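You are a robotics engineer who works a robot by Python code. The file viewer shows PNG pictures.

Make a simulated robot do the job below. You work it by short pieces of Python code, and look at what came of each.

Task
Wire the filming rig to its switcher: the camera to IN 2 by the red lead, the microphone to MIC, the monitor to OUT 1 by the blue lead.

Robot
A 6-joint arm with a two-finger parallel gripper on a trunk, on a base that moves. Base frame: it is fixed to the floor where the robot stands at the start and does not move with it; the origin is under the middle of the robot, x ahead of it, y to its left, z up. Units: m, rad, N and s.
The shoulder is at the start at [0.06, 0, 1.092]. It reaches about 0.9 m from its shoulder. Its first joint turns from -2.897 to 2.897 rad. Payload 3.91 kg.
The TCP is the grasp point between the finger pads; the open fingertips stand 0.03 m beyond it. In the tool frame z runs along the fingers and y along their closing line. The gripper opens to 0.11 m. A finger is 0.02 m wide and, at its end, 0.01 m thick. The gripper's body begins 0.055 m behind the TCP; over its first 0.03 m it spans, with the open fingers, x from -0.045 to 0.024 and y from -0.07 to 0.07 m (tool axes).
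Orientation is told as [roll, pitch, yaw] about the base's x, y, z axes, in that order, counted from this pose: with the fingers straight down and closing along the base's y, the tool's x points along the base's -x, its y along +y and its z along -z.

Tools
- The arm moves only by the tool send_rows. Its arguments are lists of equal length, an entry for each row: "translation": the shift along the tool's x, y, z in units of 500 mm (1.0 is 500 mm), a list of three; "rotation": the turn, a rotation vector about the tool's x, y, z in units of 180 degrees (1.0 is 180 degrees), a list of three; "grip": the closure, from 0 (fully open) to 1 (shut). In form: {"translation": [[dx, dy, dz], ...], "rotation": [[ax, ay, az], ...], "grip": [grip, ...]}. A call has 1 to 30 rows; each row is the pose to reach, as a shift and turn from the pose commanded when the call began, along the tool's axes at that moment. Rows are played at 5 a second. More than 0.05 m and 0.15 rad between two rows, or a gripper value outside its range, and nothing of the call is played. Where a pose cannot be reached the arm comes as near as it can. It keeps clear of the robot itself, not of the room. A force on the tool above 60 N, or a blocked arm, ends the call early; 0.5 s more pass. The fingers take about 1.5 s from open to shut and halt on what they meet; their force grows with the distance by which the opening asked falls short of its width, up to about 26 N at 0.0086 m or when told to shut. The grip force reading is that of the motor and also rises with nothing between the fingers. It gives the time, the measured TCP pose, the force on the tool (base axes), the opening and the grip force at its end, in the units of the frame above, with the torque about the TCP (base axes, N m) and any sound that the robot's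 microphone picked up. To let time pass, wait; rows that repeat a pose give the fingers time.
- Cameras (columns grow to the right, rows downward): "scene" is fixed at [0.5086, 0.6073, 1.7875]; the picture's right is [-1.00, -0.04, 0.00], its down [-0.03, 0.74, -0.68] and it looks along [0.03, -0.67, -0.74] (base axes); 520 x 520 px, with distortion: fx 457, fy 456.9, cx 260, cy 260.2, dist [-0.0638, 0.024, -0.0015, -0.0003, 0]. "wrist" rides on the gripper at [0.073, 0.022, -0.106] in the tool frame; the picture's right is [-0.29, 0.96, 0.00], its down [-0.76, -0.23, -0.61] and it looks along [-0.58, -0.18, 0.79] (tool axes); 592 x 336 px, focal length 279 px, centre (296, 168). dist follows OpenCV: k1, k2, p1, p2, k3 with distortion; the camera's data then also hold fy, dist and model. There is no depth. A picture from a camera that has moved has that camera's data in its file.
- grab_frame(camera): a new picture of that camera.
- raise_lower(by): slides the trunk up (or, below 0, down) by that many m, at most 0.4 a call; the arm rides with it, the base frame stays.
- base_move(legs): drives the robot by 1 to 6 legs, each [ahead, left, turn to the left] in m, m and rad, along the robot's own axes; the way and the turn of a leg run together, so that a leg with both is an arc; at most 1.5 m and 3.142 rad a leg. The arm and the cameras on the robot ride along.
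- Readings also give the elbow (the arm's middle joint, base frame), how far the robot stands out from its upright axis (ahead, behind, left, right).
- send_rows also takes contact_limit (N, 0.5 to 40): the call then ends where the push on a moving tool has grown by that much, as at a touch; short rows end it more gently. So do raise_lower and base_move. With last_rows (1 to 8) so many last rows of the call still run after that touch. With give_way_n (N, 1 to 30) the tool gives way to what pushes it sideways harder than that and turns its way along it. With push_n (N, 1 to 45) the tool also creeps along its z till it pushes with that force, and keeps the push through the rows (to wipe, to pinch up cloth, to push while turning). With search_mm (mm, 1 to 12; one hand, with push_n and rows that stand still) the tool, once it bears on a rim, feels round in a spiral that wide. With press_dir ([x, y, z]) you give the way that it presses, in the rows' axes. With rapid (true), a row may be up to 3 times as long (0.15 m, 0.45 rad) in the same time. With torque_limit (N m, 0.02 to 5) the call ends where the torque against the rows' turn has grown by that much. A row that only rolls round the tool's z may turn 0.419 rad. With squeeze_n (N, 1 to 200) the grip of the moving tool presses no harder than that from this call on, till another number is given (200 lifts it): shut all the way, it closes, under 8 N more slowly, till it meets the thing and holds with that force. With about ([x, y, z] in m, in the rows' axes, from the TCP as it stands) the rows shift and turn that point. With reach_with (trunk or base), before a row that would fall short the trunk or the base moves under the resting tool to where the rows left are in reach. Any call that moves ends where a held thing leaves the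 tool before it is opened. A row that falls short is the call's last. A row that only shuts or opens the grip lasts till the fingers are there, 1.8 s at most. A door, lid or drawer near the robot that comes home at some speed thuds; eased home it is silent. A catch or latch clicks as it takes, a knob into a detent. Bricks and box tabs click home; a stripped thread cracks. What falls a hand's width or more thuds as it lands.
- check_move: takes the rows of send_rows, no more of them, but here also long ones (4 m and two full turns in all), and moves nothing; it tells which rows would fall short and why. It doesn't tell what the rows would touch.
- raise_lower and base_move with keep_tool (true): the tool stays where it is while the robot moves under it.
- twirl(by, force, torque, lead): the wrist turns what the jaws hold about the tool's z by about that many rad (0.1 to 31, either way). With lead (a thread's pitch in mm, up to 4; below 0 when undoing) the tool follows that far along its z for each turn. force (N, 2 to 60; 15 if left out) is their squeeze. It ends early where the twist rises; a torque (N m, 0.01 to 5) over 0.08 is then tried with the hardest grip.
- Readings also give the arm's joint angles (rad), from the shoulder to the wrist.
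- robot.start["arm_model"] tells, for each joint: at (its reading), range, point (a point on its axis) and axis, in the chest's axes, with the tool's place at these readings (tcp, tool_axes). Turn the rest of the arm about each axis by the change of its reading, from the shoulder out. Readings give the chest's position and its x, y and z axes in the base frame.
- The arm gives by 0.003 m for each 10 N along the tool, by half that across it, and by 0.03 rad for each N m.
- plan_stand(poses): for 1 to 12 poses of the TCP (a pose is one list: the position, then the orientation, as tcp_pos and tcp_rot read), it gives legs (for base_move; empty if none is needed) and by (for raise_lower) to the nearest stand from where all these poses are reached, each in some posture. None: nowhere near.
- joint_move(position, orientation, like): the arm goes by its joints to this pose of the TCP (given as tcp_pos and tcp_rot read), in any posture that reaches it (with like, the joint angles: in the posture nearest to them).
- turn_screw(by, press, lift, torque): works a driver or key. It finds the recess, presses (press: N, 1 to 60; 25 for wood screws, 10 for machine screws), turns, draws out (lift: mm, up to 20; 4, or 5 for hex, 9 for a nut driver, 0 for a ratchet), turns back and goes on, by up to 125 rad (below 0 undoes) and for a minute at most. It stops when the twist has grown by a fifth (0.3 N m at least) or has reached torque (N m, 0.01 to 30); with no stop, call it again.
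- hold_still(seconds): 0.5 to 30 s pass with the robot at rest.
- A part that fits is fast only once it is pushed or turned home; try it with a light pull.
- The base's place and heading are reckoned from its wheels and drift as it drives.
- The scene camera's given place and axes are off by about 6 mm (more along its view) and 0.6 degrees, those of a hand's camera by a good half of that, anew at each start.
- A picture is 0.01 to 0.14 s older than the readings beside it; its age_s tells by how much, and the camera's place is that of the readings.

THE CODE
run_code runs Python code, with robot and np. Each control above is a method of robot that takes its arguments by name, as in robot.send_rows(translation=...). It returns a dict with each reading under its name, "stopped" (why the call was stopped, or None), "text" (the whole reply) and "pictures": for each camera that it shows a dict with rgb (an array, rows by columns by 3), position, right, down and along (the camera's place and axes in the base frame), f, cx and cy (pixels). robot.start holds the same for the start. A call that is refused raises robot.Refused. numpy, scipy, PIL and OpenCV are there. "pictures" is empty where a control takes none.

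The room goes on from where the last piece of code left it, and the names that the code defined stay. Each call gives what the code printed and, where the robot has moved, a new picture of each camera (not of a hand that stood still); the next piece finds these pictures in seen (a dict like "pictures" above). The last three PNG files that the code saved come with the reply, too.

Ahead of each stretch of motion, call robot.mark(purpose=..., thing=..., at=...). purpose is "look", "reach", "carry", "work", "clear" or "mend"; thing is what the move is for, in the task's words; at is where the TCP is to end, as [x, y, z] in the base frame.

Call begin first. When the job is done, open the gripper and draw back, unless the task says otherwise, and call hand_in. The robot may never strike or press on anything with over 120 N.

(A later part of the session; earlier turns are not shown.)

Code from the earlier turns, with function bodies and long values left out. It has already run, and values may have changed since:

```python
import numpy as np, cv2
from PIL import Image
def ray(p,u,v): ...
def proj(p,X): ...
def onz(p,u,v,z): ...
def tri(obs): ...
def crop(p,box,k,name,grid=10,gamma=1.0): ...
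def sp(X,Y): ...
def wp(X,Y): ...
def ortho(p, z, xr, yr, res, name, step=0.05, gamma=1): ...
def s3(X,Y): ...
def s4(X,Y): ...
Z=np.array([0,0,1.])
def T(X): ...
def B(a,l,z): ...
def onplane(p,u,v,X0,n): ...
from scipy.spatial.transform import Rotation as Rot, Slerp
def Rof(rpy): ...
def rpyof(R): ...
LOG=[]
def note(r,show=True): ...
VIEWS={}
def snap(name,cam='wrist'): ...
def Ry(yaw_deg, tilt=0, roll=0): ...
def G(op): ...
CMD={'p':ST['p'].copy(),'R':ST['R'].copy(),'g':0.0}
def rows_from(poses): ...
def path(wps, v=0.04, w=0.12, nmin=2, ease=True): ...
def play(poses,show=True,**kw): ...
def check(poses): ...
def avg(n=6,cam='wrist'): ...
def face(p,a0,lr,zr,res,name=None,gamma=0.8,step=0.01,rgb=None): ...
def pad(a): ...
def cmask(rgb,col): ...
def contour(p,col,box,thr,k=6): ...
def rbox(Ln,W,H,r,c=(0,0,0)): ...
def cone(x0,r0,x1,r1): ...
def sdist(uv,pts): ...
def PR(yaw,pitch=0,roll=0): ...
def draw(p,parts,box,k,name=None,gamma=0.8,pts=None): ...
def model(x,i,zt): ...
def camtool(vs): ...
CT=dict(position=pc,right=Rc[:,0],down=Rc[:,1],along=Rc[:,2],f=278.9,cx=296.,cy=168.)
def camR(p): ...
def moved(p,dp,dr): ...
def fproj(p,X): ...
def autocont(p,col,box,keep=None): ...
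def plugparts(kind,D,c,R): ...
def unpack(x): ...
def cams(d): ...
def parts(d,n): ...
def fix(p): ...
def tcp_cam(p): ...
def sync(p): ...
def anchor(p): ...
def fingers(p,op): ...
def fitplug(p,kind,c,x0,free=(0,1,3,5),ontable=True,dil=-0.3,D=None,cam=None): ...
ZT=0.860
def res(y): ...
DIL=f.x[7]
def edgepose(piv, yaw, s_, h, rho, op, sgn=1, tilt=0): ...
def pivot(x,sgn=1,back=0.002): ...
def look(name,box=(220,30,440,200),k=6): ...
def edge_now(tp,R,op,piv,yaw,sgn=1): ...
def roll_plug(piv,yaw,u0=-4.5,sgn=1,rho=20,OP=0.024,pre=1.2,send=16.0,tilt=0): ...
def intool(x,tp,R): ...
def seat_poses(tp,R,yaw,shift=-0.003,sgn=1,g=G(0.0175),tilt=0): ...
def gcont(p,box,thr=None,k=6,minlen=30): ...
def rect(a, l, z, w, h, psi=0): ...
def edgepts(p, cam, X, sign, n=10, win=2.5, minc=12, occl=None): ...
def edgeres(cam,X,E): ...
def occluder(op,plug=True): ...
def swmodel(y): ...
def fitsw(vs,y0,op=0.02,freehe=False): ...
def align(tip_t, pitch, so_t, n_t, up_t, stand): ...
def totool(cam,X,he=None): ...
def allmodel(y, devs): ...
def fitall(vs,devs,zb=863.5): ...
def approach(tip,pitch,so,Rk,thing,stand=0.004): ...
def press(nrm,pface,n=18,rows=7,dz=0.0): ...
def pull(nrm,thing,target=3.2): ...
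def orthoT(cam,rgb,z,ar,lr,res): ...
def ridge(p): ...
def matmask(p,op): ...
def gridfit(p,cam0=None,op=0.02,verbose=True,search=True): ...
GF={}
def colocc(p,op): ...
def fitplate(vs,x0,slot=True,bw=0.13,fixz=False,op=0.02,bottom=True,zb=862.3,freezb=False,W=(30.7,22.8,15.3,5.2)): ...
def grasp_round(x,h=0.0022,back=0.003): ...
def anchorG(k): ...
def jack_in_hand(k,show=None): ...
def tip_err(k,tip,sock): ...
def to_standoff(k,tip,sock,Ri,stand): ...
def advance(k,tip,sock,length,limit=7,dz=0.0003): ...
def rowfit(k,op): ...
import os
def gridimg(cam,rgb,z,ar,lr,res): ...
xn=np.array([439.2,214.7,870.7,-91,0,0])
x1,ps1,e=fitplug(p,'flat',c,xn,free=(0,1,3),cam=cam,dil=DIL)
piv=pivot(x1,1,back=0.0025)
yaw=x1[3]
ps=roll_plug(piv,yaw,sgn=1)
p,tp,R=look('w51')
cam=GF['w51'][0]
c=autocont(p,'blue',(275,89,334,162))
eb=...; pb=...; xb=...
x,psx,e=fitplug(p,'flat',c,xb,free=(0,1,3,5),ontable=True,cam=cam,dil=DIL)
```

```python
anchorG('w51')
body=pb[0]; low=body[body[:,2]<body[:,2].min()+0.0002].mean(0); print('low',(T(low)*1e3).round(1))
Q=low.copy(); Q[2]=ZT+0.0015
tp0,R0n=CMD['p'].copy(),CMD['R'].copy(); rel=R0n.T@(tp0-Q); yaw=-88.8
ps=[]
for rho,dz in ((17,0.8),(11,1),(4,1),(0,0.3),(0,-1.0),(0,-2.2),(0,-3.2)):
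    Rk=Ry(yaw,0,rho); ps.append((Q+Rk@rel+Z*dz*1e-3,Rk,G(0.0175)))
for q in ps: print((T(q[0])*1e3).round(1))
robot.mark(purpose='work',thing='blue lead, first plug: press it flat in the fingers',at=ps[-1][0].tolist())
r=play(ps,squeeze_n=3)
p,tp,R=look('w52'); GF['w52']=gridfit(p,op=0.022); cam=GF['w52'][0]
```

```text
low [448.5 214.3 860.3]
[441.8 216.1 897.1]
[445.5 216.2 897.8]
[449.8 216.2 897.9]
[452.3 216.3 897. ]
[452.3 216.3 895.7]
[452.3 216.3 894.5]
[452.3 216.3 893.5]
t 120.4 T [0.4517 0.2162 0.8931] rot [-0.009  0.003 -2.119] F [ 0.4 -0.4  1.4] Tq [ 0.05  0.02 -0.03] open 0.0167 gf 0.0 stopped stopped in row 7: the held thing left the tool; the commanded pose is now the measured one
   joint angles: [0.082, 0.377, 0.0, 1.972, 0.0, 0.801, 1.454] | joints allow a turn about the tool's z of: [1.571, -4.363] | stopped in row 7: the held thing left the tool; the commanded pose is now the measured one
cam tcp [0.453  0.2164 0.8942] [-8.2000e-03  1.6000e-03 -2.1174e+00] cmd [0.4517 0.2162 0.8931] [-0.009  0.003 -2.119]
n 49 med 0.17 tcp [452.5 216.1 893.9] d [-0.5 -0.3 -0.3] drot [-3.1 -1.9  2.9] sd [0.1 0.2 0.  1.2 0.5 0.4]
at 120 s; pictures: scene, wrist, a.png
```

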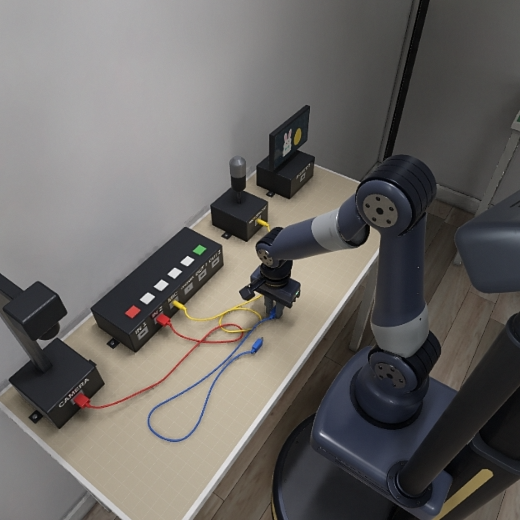

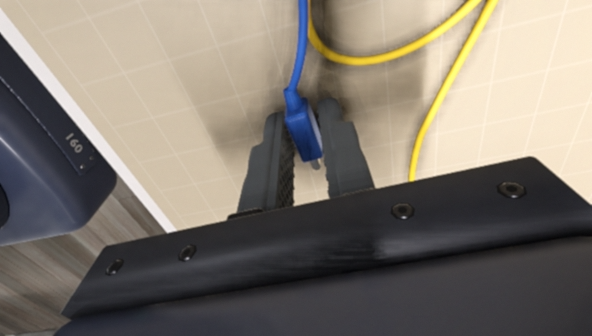

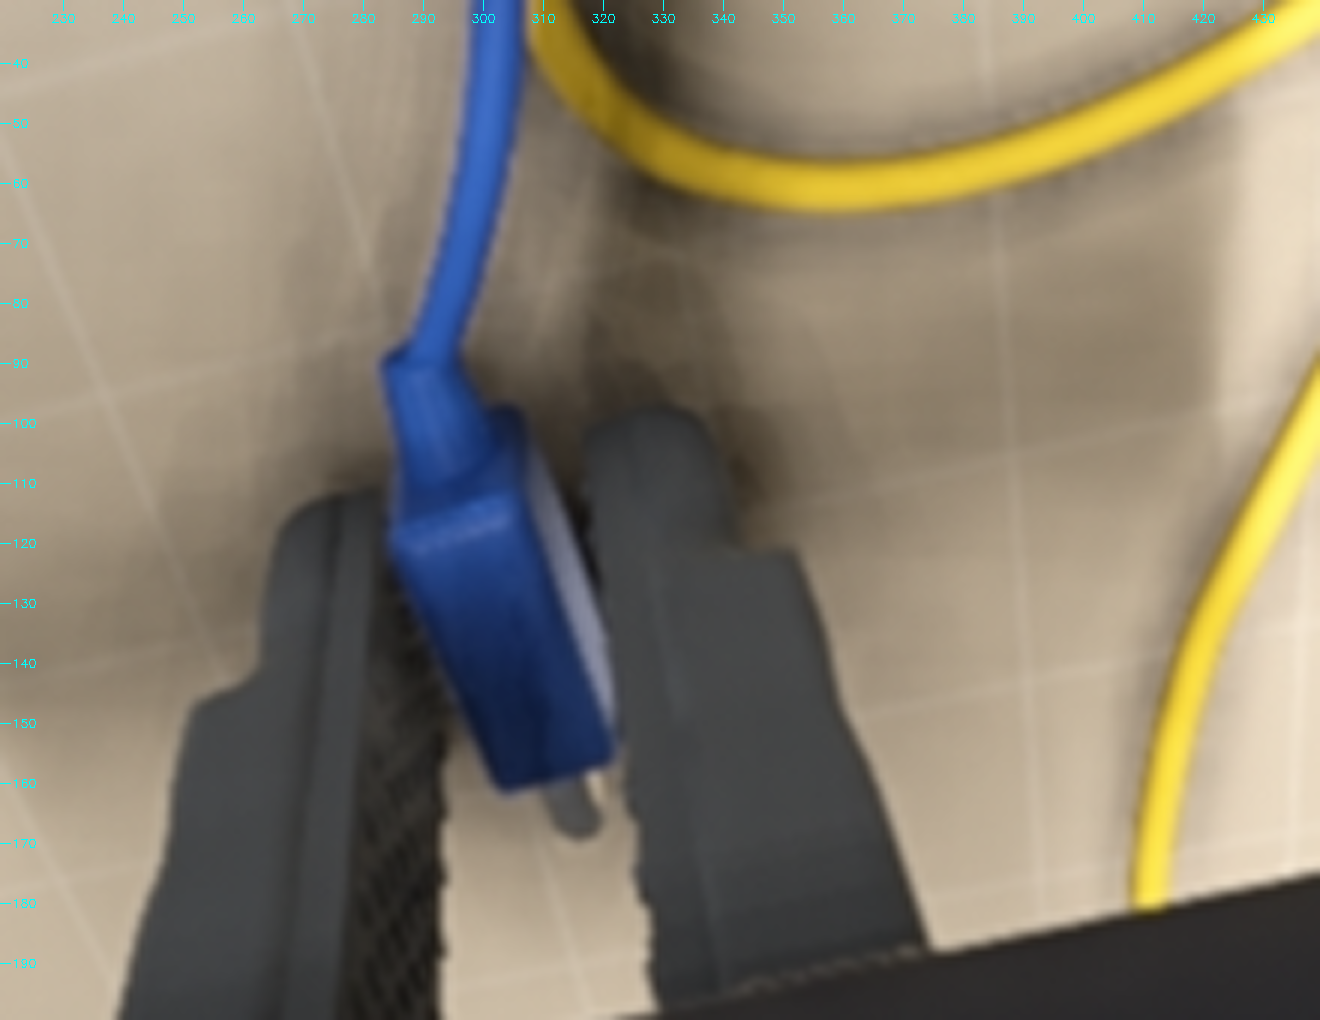

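```python
import time
def sim2d(traj,Tend,Pm,dt=2e-4,init=None,rec=False):
    # traj(t)->(tcp x,z,rho,opcmd,fmax); units m. plug pivot edge at x=0, plug on the -x side
    n=len(Pm['mt']); r=Pm['r']; W,H=0.0116,0.0206; m=0.012; I=m*(W*W+H*H)/12*2
    x0,z0,rho,op0,_=traj(0); err=Pm['ex']+1j*Pm['ez']
    c=np.full(n,-W/2+1j*H/2) if init is None else np.full(n,init[0]); th=np.zeros(n) if init is None else np.full(n,init[1]); v=np.zeros(n,complex); w=np.zeros(n)
    h=x0+1j*z0+err; hv=np.zeros(n,complex); q=np.full(n,op0 if init is None else init[2]); qv=np.zeros(n); qc=np.full(n,op0)
    sg=np.array([1-1j,1+1j,-1+1j,-1-1j]); cor=(W/2-r)[:,None]*sg.real+1j*(H/2-r)[:,None]*sg.imag
    rf=0.0003; ca=np.array([0]*12+[1,1,2,2]*2); ci=np.array([0,1,2,3]*3+[4,5,6,7]*2); cb=np.array([3]*4+[1]*4+[2]*4+[0]*4+[3]*4)
    rad=np.where(ca==0,r[:,None],rf)+np.where(cb==0,r[:,None],np.where(cb==3,0,rf))
    hx=np.where(cb==0,(W/2-r)[:,None],np.where(cb==3,1.0,0.005-rf)); hz=np.where(cb==0,(H/2-r)[:,None],np.where(cb==3,1.0,0.03-rf))
    mu=np.where((ca==0)&(cb==3),Pm['mt'][:,None],Pm['mp'][:,None]); st=np.zeros((n,20)); K=2.5e4; D=4.0
    Sg=np.zeros((20,4)); Sg[np.arange(20),ca]+=1; Sg[np.arange(20),cb]-=1; one=np.ones(n); R_=[]; fmaxs=np.zeros(n); prho=rho
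    for k in range(int(Tend/dt)):
        t=k*dt; x0,z0,rho,opc,fm=traj(t); e=np.exp(1j*rho); wr=(rho-prho)/dt; prho=rho
        opc=traj(max(0,t-0.1))[3]; qc+=np.clip(opc-qc,-0.073*dt,0.073*dt)
        ep=np.exp(1j*th); off=(q/2+0.0055)*e
        bc=np.stack([c,h+off,h-off,-1j*one],1); be=np.stack([ep,e*one,e*one,one+0j],1); bv=np.stack([v,hv+qv/2*e,hv-qv/2*e,0j*one],1); bw=np.stack([w,wr*one,wr*one,0*one],1)
        tip=np.array([-1,1])*(0.005-rf)-1j*(0.03-rf)
        pts=np.concatenate([c[:,None]+cor*ep[:,None],bc[:,1:2]+tip*e,bc[:,2:3]+tip*e],1)[:,ci]
        loc=(pts-bc[:,cb])*be[:,cb].conj(); cl=np.clip(loc.real,-hx,hx)+1j*np.clip(loc.imag,-hz,hz); d=loc-cl; dist=np.abs(d)
        ins=dist<1e-9; dx=hx-np.abs(loc.real); dz=hz-np.abs(loc.imag)
        nl=np.where(ins,np.where(dx<dz,np.sign(loc.real),1j*np.sign(loc.imag)),d/np.maximum(dist,1e-12)); dist=np.where(ins,-np.minimum(dx,dz),dist)
        nn=nl*be[:,cb]; pen=rad-dist; X=pts-nn*np.where(ca==0,r[:,None],rf)
        vr=(bv[:,ca]+1j*bw[:,ca]*(X-bc[:,ca])-bv[:,cb]-1j*bw[:,cb]*(X-bc[:,cb]))*nn.conj()
        fn=np.where(pen>0,np.maximum(K*pen-D*vr.real,0),0)
        st=np.clip(st-K*vr.imag*dt,-mu*fn,mu*fn); ft=np.clip(st-D*vr.imag,-mu*fn,mu*fn)
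        F=(fn+1j*ft)*nn; Fb=F@Sg; M=(((X-c[:,None]).conj()*F).imag)@Sg[:,0]
        v+=(Fb[:,0]-1j*m*9.81-0.3*v)/m*dt; w+=(M-Pm['M0']*m*9.81*0.0103*th/(np.pi/2)-3e-5*w)/I*dt; c=c+v*dt; th=th+w*dt
        de=(x0+1j*z0+err-h)/e; Fh=Fb[:,1]+Fb[:,2]; hv+=((6667*de.real+3333j*de.imag)*e-200*hv+Fh)/2.0*dt; h=h+hv*dt
        qv+=(((Fb[:,1]-Fb[:,2])/e).real/2-np.clip(2800*(q-qc),-26,fm)-40*qv)/0.1*dt; q=q+qv*dt
        fmaxs=np.maximum(fmaxs,np.abs(Fh))
        if rec and k%500==0: R_.append((t,-np.degrees(th).copy(),q.copy(),Fh.copy()))
    loc=(c-h)/e
    return dict(theta=-np.degrees(th),askew=90+np.degrees(th-rho),op=q*1e3,tz=-loc.imag*1e3,F=Fh,fmax=fmaxs,cx=c.real*1e3,rec=R_)
def mktraj(rows,dtrow=0.2):
    # rows: (s,h [mm] of far inner edge for opening opref, rho deg, opref, opcmd, fmax)
    Rr=[]
    for s_,h_,rho,opr,opc,fm in rows:
        e=np.exp(1j*np.radians(rho)); tc=(s_+1j*h_)*1e-3-((opr/2+0.5)*1e-3-0.03j)*e; Rr.append((tc.real,tc.imag,np.radians(rho),opc*1e-3,fm))
    Rr=np.array(Rr); n=len(Rr)
    def f(t):
        u=min(t/dtrow,n-1-1e-9); i=int(u); a=u-i; o=Rr[i]*(1-a)+Rr[i+1]*a; o[3:]=Rr[i+1,3:]; return o
    return f,(n-1)*dtrow+0.4
rng=np.random.default_rng(0); n=120
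Pm=dict(mt=rng.uniform(0.35,1.2,n),mp=rng.uniform(0.55,1.4,n),r=rng.uniform(0.0005,0.002,n),M0=rng.uniform(1.2,3.5,n),ex=rng.normal(0,0.0006,n),ez=rng.normal(0,0.0004,n))
def summ(o):
    ok=(np.abs(o['askew'])<25)&(o['op']>19); print('ok',ok.mean().round(2),'by mt',[ok[(Pm['mt']>a)&(Pm['mt']<=b)].mean().round(2) for a,b in((0.3,0.55),(0.55,0.75),(0.75,0.95),(0.95,1.3))],'askew',np.percentile(o['askew'],[5,25,50,75,95]).round(),'tz',np.percentile(o['tz'][ok],[5,50,95]).round(1) if ok.any() else None,'fmax',o['fmax'].max().round(1)); return ok
t0=time.time()
rad=19.9; old=[(-4.5,22,20,24,24,26),(-4.5,19.4,20,24,24,26)]+[(rad*np.sin(t),rad*np.cos(t),20,24,24,26) for t in np.linspace(-0.228,0.934,9)[1:]]+[(16.94,12.15,20,24,17.5,26)]
o=sim2d(*mktraj(old),Pm); summ(o); print(time.time()-t0)
new=[(-4.5,22,20,24,24,26),(-4.5,19.2,20,24,24,26)]+[(s_,h_,20,24,24,26) for s_,h_ in((-1.5,19.4),(1.5,19.2),(4.5,18.5),(7.3,17.3),(9.7,15.7),(11.5,13.9),(12.6,12.2))]+[(13,10.6,20,24,17.5,26)]
o=sim2d(*mktraj(new),Pm); summ(o); print(time.time()-t0)
```

```text
ok 0.28 by mt [np.float64(0.0), np.float64(0.05), np.float64(0.19), np.float64(0.6)] askew [ 1.  6. 69. 70. 70.] tz [27.9 29.2 29.9] fmax 22.3
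14.659573316574097
ok 0.97 by mt [np.float64(0.89), np.float64(0.95), np.float64(1.0), np.float64(1.0)] askew [-2. -1.  0. 13. 15.] tz [28.2 28.7 31.4] fmax 23.8
28.352863788604736
at 120 s; pictures: none, as the robot has not moved
```

```python
Pm=dict(mt=rng.uniform(0.35,1.2,n),mp=rng.uniform(0.5,1.4,n),r=rng.uniform(0.0003,0.0028,n),M0=rng.uniform(1.2,4.5,n),ex=rng.normal(0,0.0008,n),ez=rng.normal(0,0.0006,n))
def rows_(pts,rho,op=24,nclose=1,gc=17.5): return [(pts[0][0],22,rho,op,op,26)]+[(s_,h_,rho,op,op if i<len(pts)-nclose else gc,26) for i,(s_,h_) in enumerate(pts)]
V={'A':rows_([(-4.5,19.2),(-1.5,19.4),(1.5,19.2),(4.5,18.5),(7.3,17.3),(9.7,15.7),(11.5,13.9),(12.6,12.2),(13,10.6)],20),
'B':rows_([(-5,18.8),(-2,19.0),(1,18.8),(4,18.0),(6.8,16.8),(9.2,15.1),(11,13.3),(12,11.6),(12.3,10.0)],20),
'C':rows_([(-5,18.8),(-2,19.0),(1,18.8),(4,18.0),(6.8,16.8),(9.2,15.1),(11,13.3),(12.3,11.4),(13,9.4)],17),
'D':rows_([(-5.5,18.8),(-2.5,19.0),(0.5,18.8),(3.5,18.2),(6.3,17),(8.7,15.3),(10.5,13.3),(11.5,11.4),(11.7,9.6)],18)}
for k,rw in V.items():
    o=sim2d(*mktraj(rw,0.15),Pm); print(k,end=' '); ok=summ(o)
    bad=np.where(~ok)[0][:6]
    for i in bad: print('    ',{kk:round(float(vv[i])*(1e3 if kk in('r','ex','ez') else 1),2) for kk,vv in Pm.items()},o['askew'][i].round(),o['op'][i].round(1))
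print(time.time()-t0)
```

```text
A ok 0.87 by mt [np.float64(0.79), np.float64(0.94), np.float64(0.88), np.float64(0.85)] askew [-4. -1.  2. 15. 70.] tz [27.9 28.6 32.2] fmax 25.1
     {'mt': 0.97, 'mp': 1.19, 'r': 1.69, 'M0': 2.14, 'ex': 0.14, 'ez': 1.32} 70.0 17.8
     {'mt': 0.83, 'mp': 0.79, 'r': 2.23, 'M0': 3.73, 'ex': 1.21, 'ez': 0.28} 70.0 17.5
     {'mt': 0.46, 'mp': 1.14, 'r': 0.48, 'M0': 3.19, 'ex': 1.08, 'ez': 0.95} 70.0 17.5
     {'mt': 1.13, 'mp': 1.26, 'r': 1.39, 'M0': 3.69, 'ex': 0.44, 'ez': 1.22} 70.0 18.0
     {'mt': 0.53, 'mp': 1.27, 'r': 2.59, 'M0': 1.24, 'ex': -0.75, 'ez': -1.23} 42.0 19.6
     {'mt': 0.36, 'mp': 0.93, 'r': 0.54, 'M0': 1.52, 'ex': 0.73, 'ez': 1.04} 70.0 17.5
B ok 0.89 by mt [np.float64(0.71), np.float64(0.89), np.float64(1.0), np.float64(0.97)] askew [-4. -2.  0. 15. 70.] tz [28.  28.6 32.7] fmax 28.7
     {'mt': 0.51, 'mp': 1.07, 'r': 2.01, 'M0': 2.26, 'ex': -1.26, 'ez': -0.59} 70.0 17.9
     {'mt': 0.58, 'mp': 0.69, 'r': 2.58, 'M0': 1.55, 'ex': 0.47, 'ez': -0.66} 70.0 17.7
     {'mt': 0.53, 'mp': 1.27, 'r': 2.59, 'M0': 1.24, 'ex': -0.75, 'ez': -1.23} 43.0 19.5
     {'mt': 0.36, 'mp': 1.0, 'r': 1.71, 'M0': 1.64, 'ex': 0.62, 'ez': -1.28} 70.0 18.1
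     {'mt': 0.55, 'mp': 0.8, 'r': 2.4, 'M0': 3.47, 'ex': -0.19, 'ez': -1.16} 70.0 17.9
     {'mt': 0.72, 'mp': 0.85, 'r': 1.61, 'M0': 1.23, 'ex': 0.9, 'ez': -0.86} 35.0 20.6
C ok 0.94 by mt [np.float64(0.79), np.float64(1.0), np.float64(1.0), np.float64(0.97)] askew [-4. -2.  0. 13. 73.] tz [27.7 28.6 32.6] fmax 28.1
     {'mt': 0.51, 'mp': 1.07, 'r': 2.01, 'M0': 2.26, 'ex': -1.26, 'ez': -0.59} 73.0 17.6
     {'mt': 0.36, 'mp': 1.0, 'r': 1.71, 'M0': 1.64, 'ex': 0.62, 'ez': -1.28} 73.0 17.8
     {'mt': 0.42, 'mp': 1.32, 'r': 2.49, 'M0': 3.0, 'ex': 2.19, 'ez': 0.59} 73.0 17.5
     {'mt': 0.36, 'mp': 0.9, 'r': 2.36, 'M0': 4.18, 'ex': 0.23, 'ez': -0.81} 73.0 17.7
     {'mt': 0.36, 'mp': 0.83, 'r': 2.16, 'M0': 4.04, 'ex': 0.93, 'ez': -0.72} 73.0 17.6
     {'mt': 1.0, 'mp': 0.97, 'r': 2.42, 'M0': 1.63, 'ex': 1.86, 'ez': 0.64} 73.0 18.3
D ok 0.96 by mt [np.float64(0.82), np.float64(1.0), np.float64(1.0), np.float64(1.0)] askew [-4. -2. -0. 16. 21.] tz [27.6 28.6 33.5] fmax 31.0
     {'mt': 0.51, 'mp': 1.07, 'r': 2.01, 'M0': 2.26, 'ex': -1.26, 'ez': -0.59} 72.0 17.7
     {'mt': 0.47, 'mp': 1.09, 'r': 1.71, 'M0': 1.86, 'ex': -0.83, 'ez': -0.26} 72.0 17.6
     {'mt': 0.36, 'mp': 1.0, 'r': 1.71, 'M0': 1.64, 'ex': 0.62, 'ez': -1.28} 72.0 17.9
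     {'mt': 0.42, 'mp': 1.32, 'r': 2.49, 'M0': 3.0, 'ex': 2.19, 'ez': 0.59} 72.0 17.5
     {'mt': 0.39, 'mp': 0.61, 'r': 1.47, 'M0': 2.95, 'ex': -0.04, 'ez': 0.32} 72.0 17.5
84.90098094940186
at 120 s; pictures: none, as the robot has not moved
```

```python
c=autocont(p,'blue',(278,91,328,166)); c=c[~((c[:,0]>304)&(c[:,1]>101)&(c[:,1]<152))]
x1,ps1,e=fitplug(p,'flat',c,[450,213.5,870,-89,0,0],free=(0,1,3),cam=cam,dil=DIL); print(x1.round(1),e)
draw(dict(cam,rgb=p['rgb']),ps1,np.array((255,75,355,175)),9,'b.png',pts=c); os.remove('_t.png')
anchorG('w52'); yaw=x1[3]
piv=pivot(x1,1,back=0.0025)
hov=edgepose(piv,yaw,-5.5,24,18,0.024,1)
robot.mark(purpose='mend',thing='blue lead, first plug, top edge',at=hov[0].tolist())
pu=CMD['p'].copy(); pu[2]=0.914
ps=path([(pu+B(-0.001,0,0),Ry(yaw,0,3),G(0.024)),hov],v=0.012,w=0.09)
ps=[(a_,b_,G(0.024)) for a_,b_,_ in ps]
for q in ps:
    op=0.11*(1-q[2]); print((T(q[0]+q[1]@np.array([0,-(op/2+0.0005),0.030]))*1e3).round(1),(T(q[0]+q[1]@np.array([0,(op/2+0.0005),0.030]))*1e3).round(1))
r=play(ps,squeeze_n=200)
p,tp,R=look('w53'); GF['w53']=gridfit(p,op=0.024); cam=GF['w53'][0]
c=autocont(p,'blue',(288,78,336,150)); c=c[~((c[:,0]>323)&(c[:,1]>97)&(c[:,1]<141))]
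x1,ps1,e=fitplug(p,'flat',c,x1,free=(0,1,3),cam=cam,dil=DIL); print(x1.round(1),e)
draw(dict(cam,rgb=p['rgb']),ps1,np.array((270,55,360,160)),9,'a.png',pts=c); os.remove('_t.png')
piv=pivot(x1,1,back=0.0025); print(T(piv), edge_now(GF['w53'][1],GF['w53'][2],r['opening'],piv,x1[3],1))
```

```text
[451.9 215.6 870.7 -85.2   0.    0. ] 0.3853965900972268
[440.2 215.6 871.6] [465.1 216.6 871.8]
[440.6 215.3 882.6] [465.5 217.1 883.6]
[440.7 215.3 882.8] [465.5 217.4 885.5]
[437.7 215.6 881.4] [462.2 217.7 886.1]
[431.9 215.9 878.6] [455.9 218.  885.3]
[428.3 216.1 876.3] [452.  218.1 884. ]
t 121.9 T [0.4307 0.2162 0.9083] rot [ 3.210e-01  2.000e-03 -2.056e+00] F [-0.2 -0.2 -0.2] Tq [-0.01  0.    0.01] open 0.0237 gf 0.2 stopped None
   joint angles: [0.138, 0.171, 0.0, 2.227, 0.176, 0.438, 1.19] | joints allow a turn about the tool's z of: [1.745, -4.189]
cam tcp [0.4309 0.2174 0.9088] [ 3.2300e-01  9.0000e-04 -2.0525e+00] cmd [0.4309 0.2164 0.9087] [ 0.3142  0.     -2.0543]
n 88 med 0.17 tcp [430.8 216.8 908.5] d [-0.1 -0.6 -0.4] drot [ 0.5 -0.3 -1.8] sd [0.1 0.2 0.1 0.9 0.3 0.4]
[452.  214.7 870.7 -84.5   0.    0. ] 0.15927479990739657
[0.4575267  0.21778184 0.86      ] [-5.41173568 23.96443285  1.33275966]
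at 122 s; pictures: scene, wrist, b.png, a.png
```

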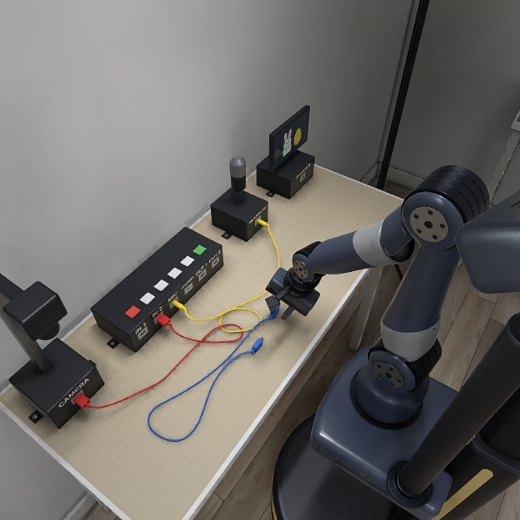

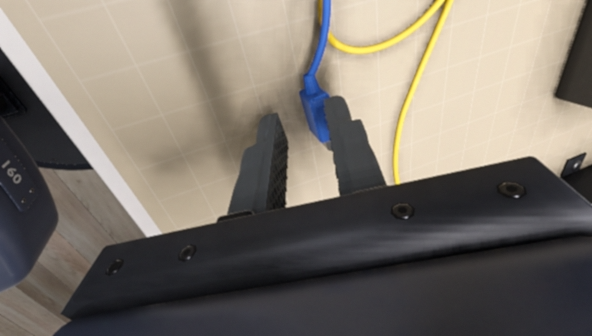

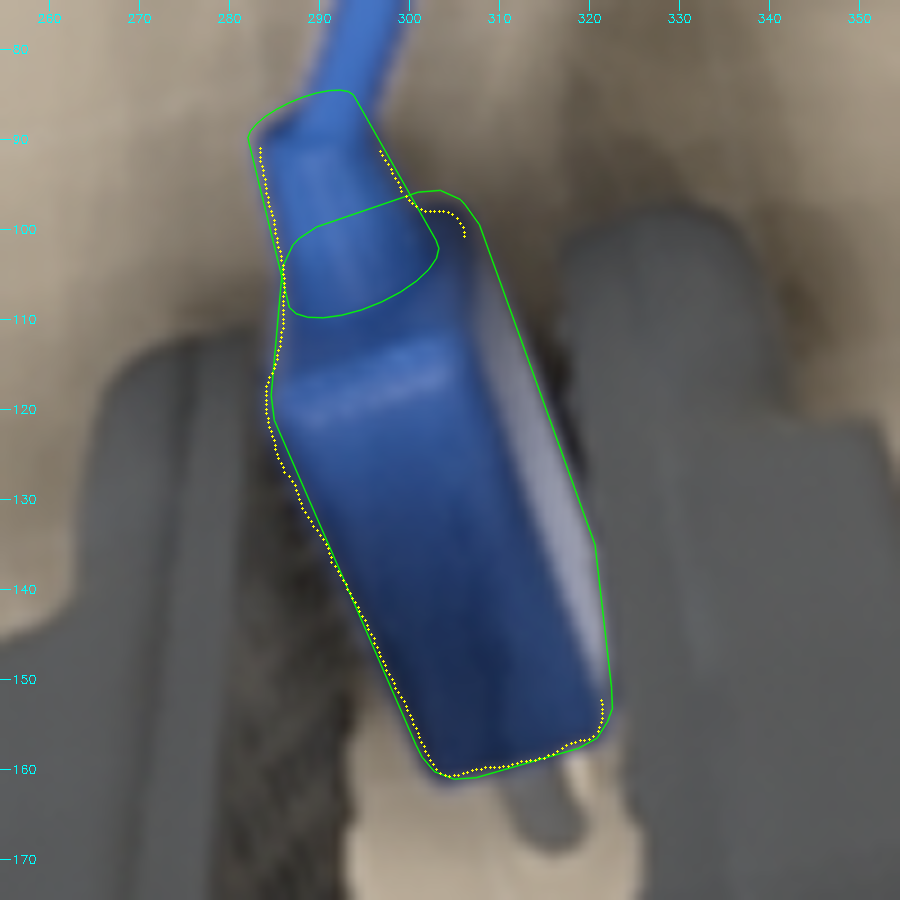

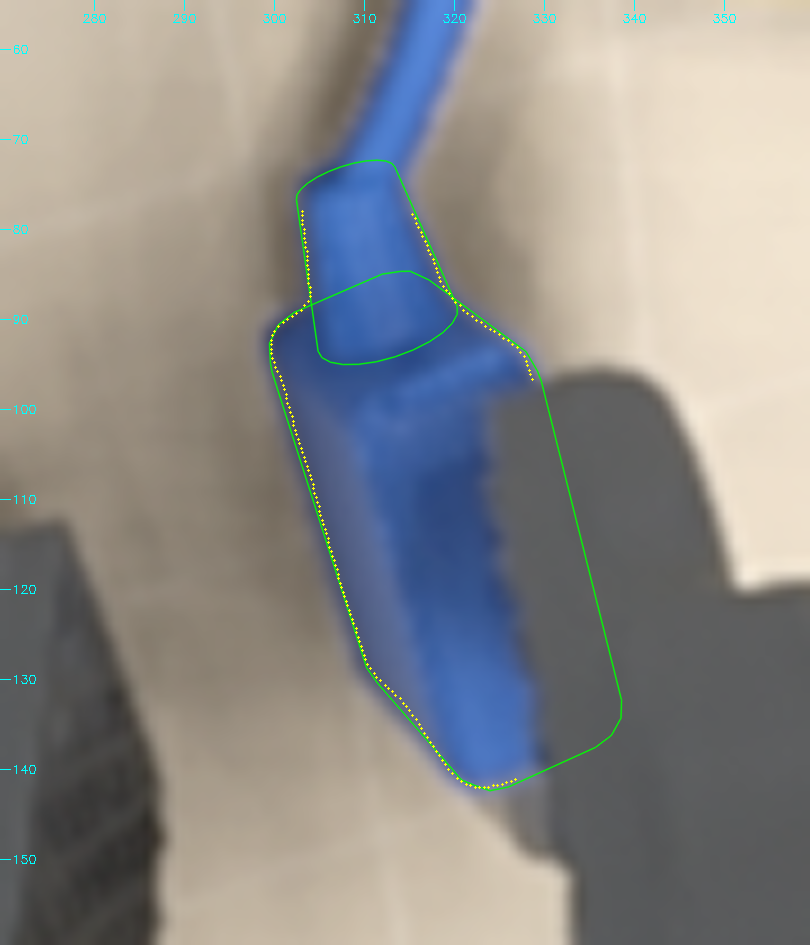

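```python
def roll2(piv,yaw,sgn=1,rho=17.5,op=0.024):
    pts=[(-5.5,18.8),(-2.5,19.0),(0.5,18.8),(3.5,18.2),(6.3,17),(8.7,15.3),(10.6,13.3),(11.7,11.4),(12.0,9.5)]
    ps=[edgepose(piv,yaw,s_,h_,rho,op,sgn) for s_,h_ in pts]
    ps[-1]=(ps[-1][0],ps[-1][1],G(0.0175))
    return ps
anchorG('w53'); yaw=x1[3]
ps=roll2(piv,yaw)
robot.mark(purpose='work',thing='blue lead, first plug: roll it flat and catch it',at=ps[-1][0].tolist())
r=play(ps)
p,tp,R=look('w54'); GF['w54']=gridfit(p,op=0.022); cam=GF['w54'][0]
```

```text
t 124.3 T [0.4473 0.2147 0.8955] rot [ 0.298 -0.003 -2.042] F [-1.  -0.1  1.3] Tq [0.02 0.   0.03] open 0.0205 gf 8.9 stopped None
   joint angles: [0.127, 0.26, 0.0, 2.173, 0.166, 0.422, 1.19] | joints allow a turn about the tool's z of: [1.745, -4.189]
cam tcp [0.4485 0.2164 0.8963] [ 3.0080e-01 -1.6000e-03 -2.0409e+00] cmd [0.4486 0.2169 0.8944] [ 0.3054  0.     -2.0423]
n 74 med 0.21 tcp [449.1 215.9 895.5] d [ 0.6 -0.5 -0.8] drot [-1.2 -0.5  1.2] sd [0.1 0.1 0.1 0.9 0.4 0.4]
at 124 s; pictures: scene, wrist, a.png
```

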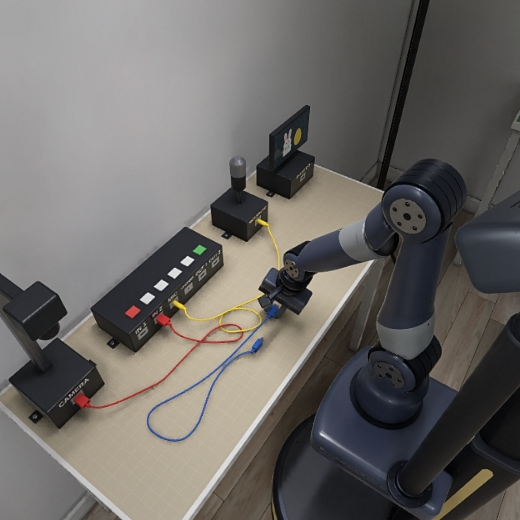

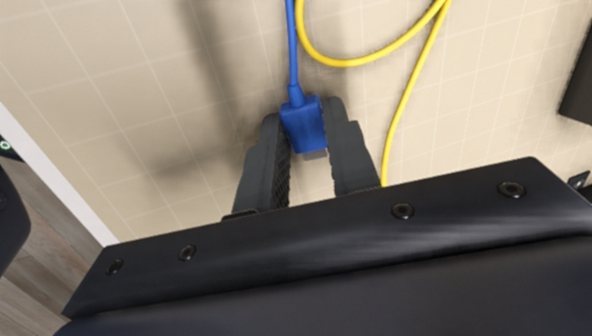

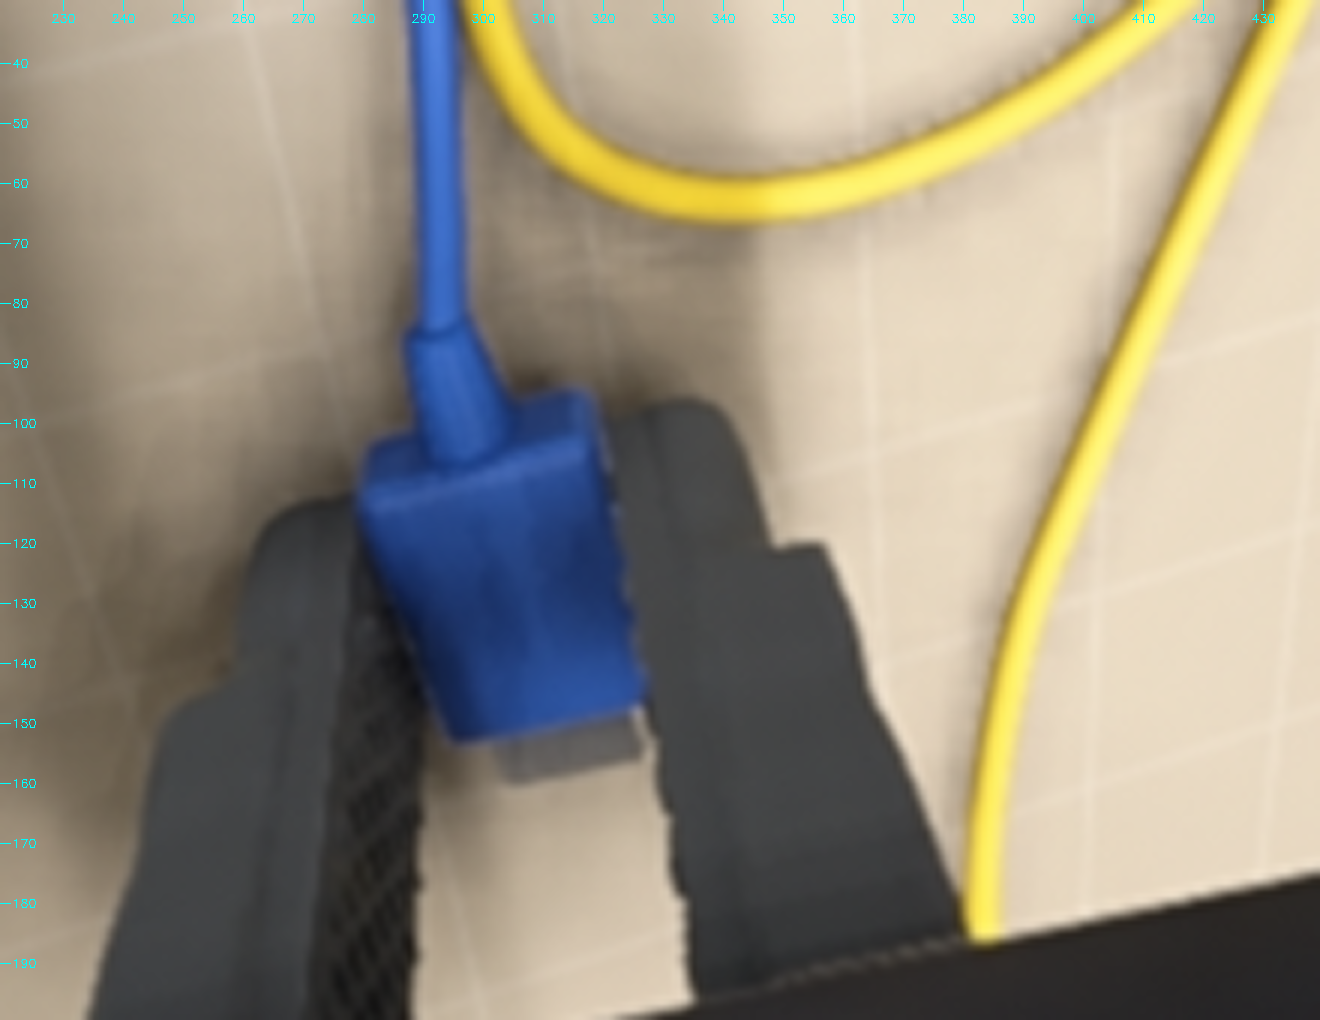

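```python
c=autocont(p,'blue',(274,86,334,160))
x,psx,e=fitplug(p,'flat',c,[458,214,868,-84.5,0,-72],free=(0,1,2,3,5),ontable=False,cam=cam,dil=DIL); print(x.round(1),round(e,2),intool(x,GF['w54'][1],GF['w54'][2]))
xb,pb,e=fitplug(p,'flat',c,x,free=(0,1,3,5),ontable=True,cam=cam,dil=DIL); print(xb.round(1),round(e,2),intool(xb,GF['w54'][1],GF['w54'][2]))
draw(dict(cam,rgb=p['rgb']),psx+fingers(p,0.0205),np.array((255,75,355,175)),10,'a.png',pts=c); os.remove('_t.png')
for q in seat_poses(GF['w54'][1],GF['w54'][2],yaw,0.0,1): print((T(q[0])*1e3).round(1))
```

```text
[456.8 215.  868.2 -86.9   0.  -74.4] 0.34 (array([-1.6, -0.9, 28.4]), array([ -2.5,   0.6, -91.6]))
[456.8 214.8 867.9 -86.9   0.  -74.1] 0.35 (array([-1.7, -1. , 28.6]), array([ -2.5,   0.6, -91.4]))
[449.9 215.9 895.6]
[453.  216.2 895.1]
[456.1 216.5 894.2]
[458.5 216.7 892.6]
[459.7 216.8 890.8]
[459.7 216.8 889.3]
[459.7 216.8 888.3]
at 124 s; pictures: a.png
```

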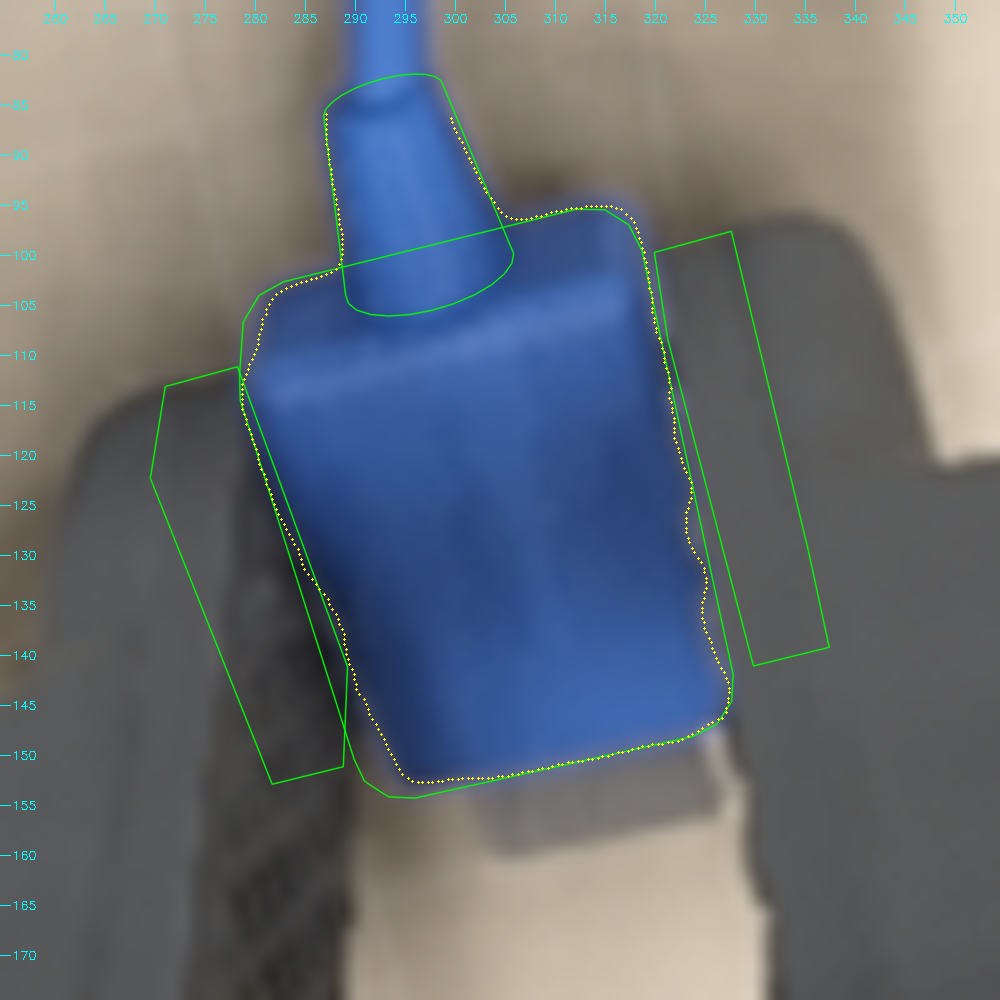

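```python
def seat2(tp,R,yaw,sgn=1,zend=0.8878):
    Q=tp+R@np.array([0,-sgn*0.009,0.033]); rel=R.T@(tp-Q); ps=[]
    for rho,dz in((13,0.3),(7,0.3),(2,0),(0,-1.5)):
        Rk=Ry(yaw,0,sgn*rho); ps.append((Q+Rk@rel+Z*dz*1e-3,Rk,G(0.0175)))
    pe=ps[-1][0]
    for z in np.linspace(pe[2],zend,4)[1:]: ps.append((np.r_[pe[:2],z],Rk,G(0.0175)))
    return ps
anchorG('w54')
ps=seat2(CMD['p'],CMD['R'],yaw)
robot.mark(purpose='work',thing='blue lead, first plug: seat it in the fingers',at=ps[-1][0].tolist())
r=play(ps,squeeze_n=4)
if not r['stopped'] and r['opening']>0.019:
    r=play([(np.r_[CMD['p'][:2],0.8893],CMD['R'],1.0)],squeeze_n=200)
p,tp,R=look('w55'); GF['w55']=gridfit(p,op=0.02); cam=GF['w55'][0]
```

```text
t 126.2 T [0.4574 0.2162 0.8891] rot [-0.005 -0.003 -2.042] F [-1.4 -0.3  7.6] Tq [ 0.03 -0.04 -0.02] open 0.0208 gf 4.3 stopped None
   joint angles: [0.075, 0.4, 0.0, 1.957, -0.002, 0.789, 1.388] | joints allow a turn about the tool's z of: [1.571, -4.363]
t 126.8 T [0.4575 0.216  0.8891] rot [-0.005 -0.003 -2.042] F [1.  0.7 2.4] Tq [ 0.05 -0.02  0.  ] open 0.0201 gf 24.4 stopped None
   joint angles: [0.075, 0.398, 0.0, 1.957, -0.003, 0.789, 1.388] | joints allow a turn about the tool's z of: [1.571, -4.363]
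cam tcp [0.4587 0.2181 0.89  ] [-0.0029 -0.003  -2.0411] cmd [0.4592 0.2168 0.8893] [ 0.      0.     -2.0423]
n 51 med 0.19 tcp [459.8 217.3 890.1] d [ 1.1 -0.8  0.2] drot [-0.1 -1.2  2.9] sd [0.1 0.2 0.  1.2 0.5 0.3]
at 127 s; pictures: scene, wrist, a.png
```

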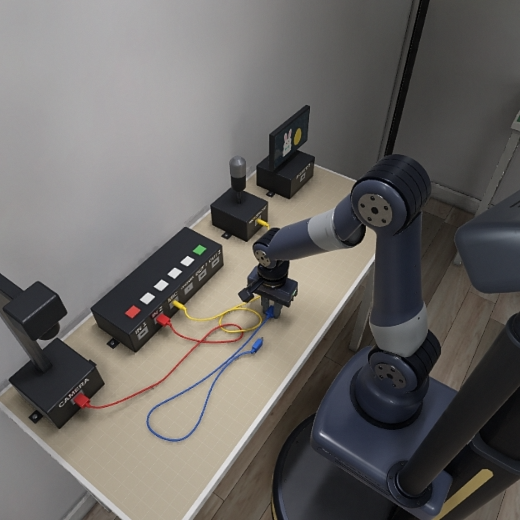

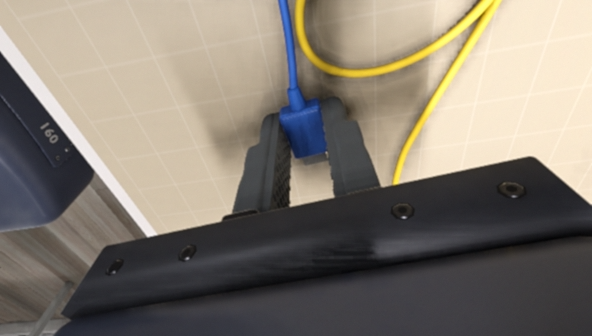

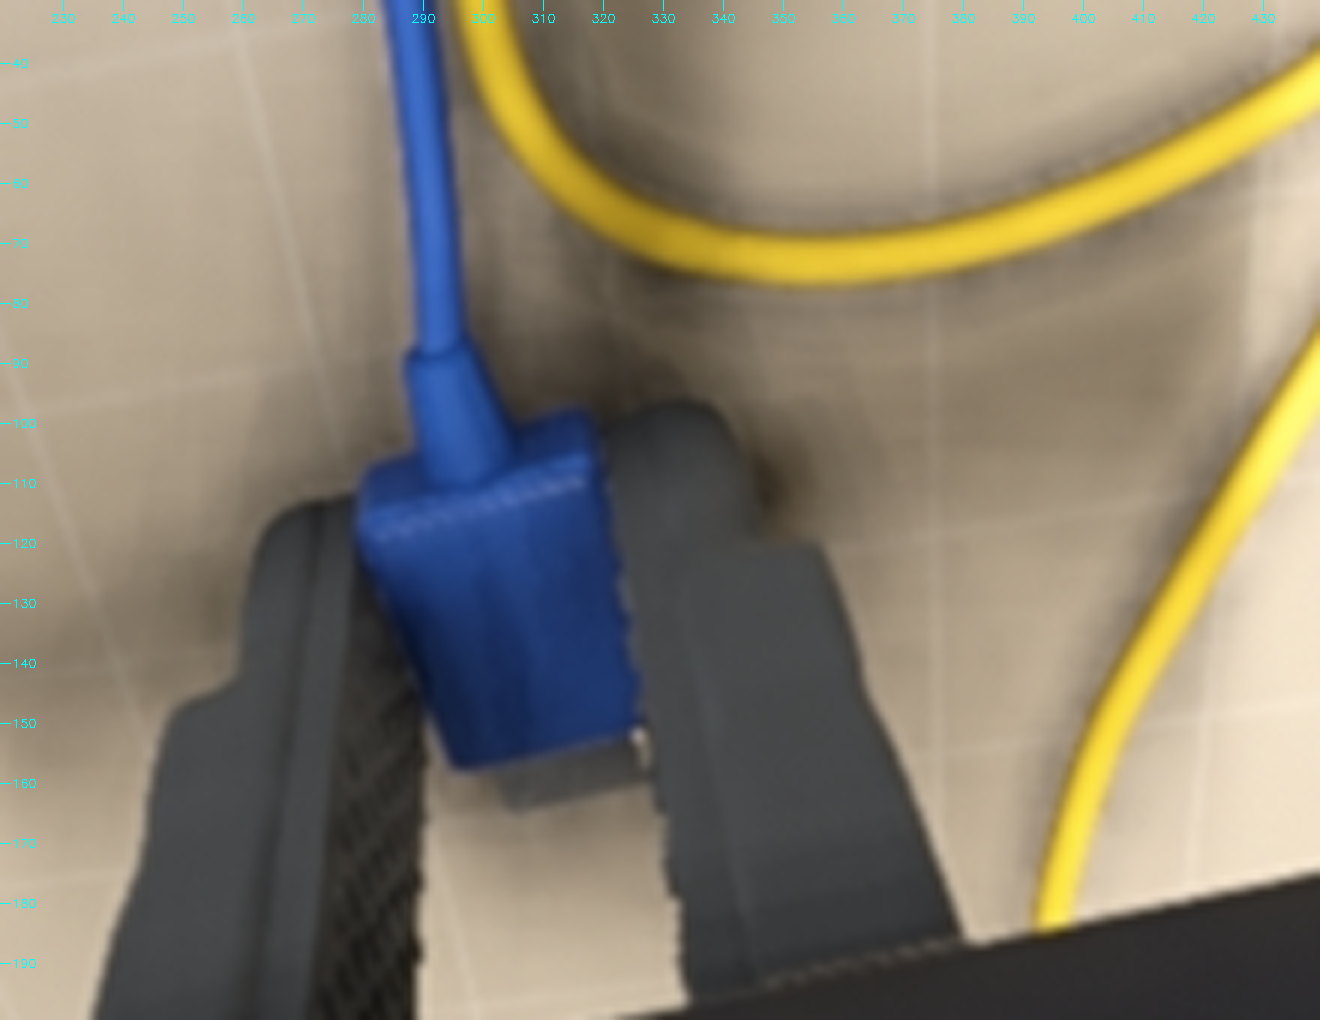

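```python
c=autocont(p,'blue',(274,90,334,164))
x,psx,e=fitplug(p,'flat',c,[459,215,866,-84.5,0,-90],free=(0,1,3),ontable=True,cam=cam,dil=DIL); print(x.round(1),round(e,2),intool(x,GF['w55'][1],GF['w55'][2]))
x_,_,e=fitplug(p,'flat',c,x,free=(0,1,2,3,4),ontable=False,cam=cam,dil=DIL); print(x_.round(1),round(e,2),intool(x_,GF['w55'][1],GF['w55'][2]))
ct=fix(CT)
def blade(tipx,tz,pitch=0):
    Rb=Rot.from_euler('y',np.radians(pitch)).as_matrix()
    return np.array([[dx,sy*0.0069,sz*0.0022] for dx in(0,0.008) for sy in(-1,1) for sz in(-1,1)])@Rb.T+[tipx,0,tz]
for tx in(-0.026,-0.024,-0.023,-0.022): print(tx,fproj(ct,np.array([[tx,0,0.0247-0.0022]])).round(1))
ims=[crop(VIEWS[k],(270,75,340,180),7,'_t.png') for k in('w55','w20','w21','w26','w27') if k in VIEWS]; os.remove('_t.png')
Image.fromarray(np.concatenate(ims[:3],1)).save('a.png')
print([(k,round(float(T(VIEWS[k]['tp'])[1]),3),round(float(VIEWS[k]['tp'][2]),3)) for k in VIEWS if 'tp' in VIEWS[k]])
```

```text
[458.6 215.8 866.  -88.8   0.  -90. ] 0.45 (array([-1.2, -1.3, 24.2]), array([ -4.5,  -0.2, -89.9]))
[458.5 213.5 862.4 -87.6   2.4 -90. ] 0.52 (array([-3.5, -1.6, 27.8]), array([ -3.4,   2.2, -89.9]))
-0.026 [[317.  166.7]]
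-0.024 [[316.1 164. ]]
-0.023 [[315.7 162.6]]
-0.022 [[315.3 161.2]]
[('w0', 0.44, 1.181), ('w1', 0.581, 1.18), ('w2', 0.33, 0.968), ('w3', -0.137, 0.949), ('w4', -0.139, 0.903), ('w5', -0.149, 0.911), ('w6', -0.128, 0.915), ('w7', -0.138, 0.902), ('w8', -0.127, 0.911), ('w9', -0.133, 0.91), ('w10', -0.139, 0.89), ('w11', -0.148, 0.907), ('w12', -0.137, 0.895), ('w13', -0.131, 0.89), ('w14', 0.29, 0.963), ('w15', 0.405, 0.924), ('w16', 0.404, 0.928), ('w17', 0.404, 0.927), ('w18', 0.404, 0.927), ('w19', 0.404, 0.927), ('w20', 0.405, 0.926), ('w21', -0.122, 0.944), ('w22', -0.099, 0.896), ('w23', -0.098, 0.889), ('w24', 0.498, 1.024), ('w25', 0.498, 0.939), ('w26', 0.651, 0.928), ('w27', 0.653, 0.926), ('w28', 0.654, 0.929), ('w29', 0.654, 0.93), ('w30', 0.654, 0.93), ('w31', 0.652, 0.931), ('w32', -0.089, 0.934), ('w33', -0.092, 0.893), ('w34', -0.092, 0.892), ('w35', -0.004, 0.931), ('w36', -0.006, 0.93), ('w37', -0.006, 0.931), ('w38', -0.006, 0.931), ('w39', -0.007, 0.931), ('w40', -0.021, 0.934), ('w41', -0.025, 0.894), ('w42', 0.349, 0.93), ('w43', 0.35, 0.933), ('w44', 0.351, 0.933), ('w45', 0.35, 0.933), ('w46', 0.349, 0.934), ('w47', 0.324, 0.933), ('w48', 0.321, 0.897), ('w49', 0.215, 0.897), ('w50', 0.218, 0.909), ('w51', 0.216, 0.896), ('w52', 0.216, 0.893), ('w53', 0.216, 0.908), ('w54', 0.215, 0.895), ('w55', 0.216, 0.889)]
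at 127 s; pictures: a.png
```

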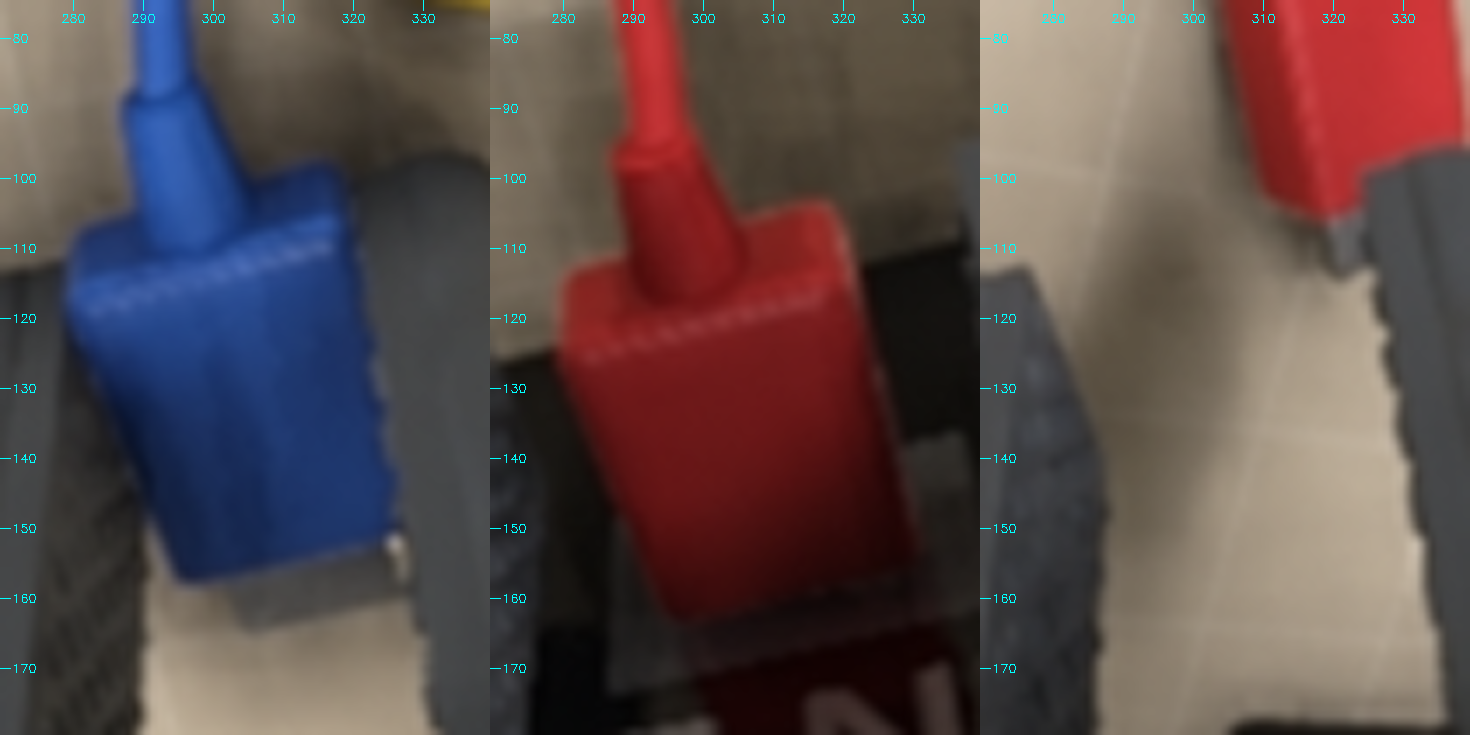

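```python
ims=[crop(VIEWS[k],(270,75,340,180),7,'_t.png',grid=5) for k in('w55','w23','w13')]; os.remove('_t.png')
Image.fromarray(np.concatenate(ims,1)).save('a.png')
def profile(k,col):
    # edges along the plug's centre line, as tool x
    rgb=VIEWS[k]['rgb'].astype(np.float32); out={}
    def line(z,xs,ys):
        X=np.array([[x_,y_,z] for x_ in xs for y_ in ys]); uv=fproj(ct,X).astype(np.float32)
        return cv2.remap(rgb,uv[:,0].reshape(len(xs),-1),uv[:,1].reshape(len(xs),-1),cv2.INTER_CUBIC).mean(1)
    def edge(z,x0,x1,ys,fn):
        xs=np.arange(x0,x1,0.05)*1e-3; v=fn(line(z,xs,ys)); g=np.abs(np.gradient(cv2.GaussianBlur(v.reshape(-1,1),(0,0),5).ravel())); g[:8]=g[-8:]=0; return round(xs[g.argmax()]*1e3,2)
    cm=lambda a:cmask(a[None],col)[0]
    out['tip']=edge(0.0225,-29,-20.5,np.linspace(-0.003,0.003,7),lambda a:a.sum(1))
    out['front']=edge(0.0189,-21,-12,np.linspace(-0.005,0.005,9),cm)
    out['rear_low']=edge(0.0300,7,16,np.array([-0.008,-0.007,0.007,0.008]),cm)
    return out
for k,col in(('w55','blue'),('w23','red'),('w13','red')): print(k,profile(k,col))
```

```text
w55 {'tip': np.float64(-23.05), 'front': np.float64(-14.4), 'rear_low': np.float64(11.4)}
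w23 {'tip': np.float64(-25.7), 'front': np.float64(-18.8), 'rear_low': np.float64(8.25)}
w13 {'tip': np.float64(-24.25), 'front': np.float64(-16.35), 'rear_low': np.float64(8.9)}
at 127 s; pictures: a.png
```

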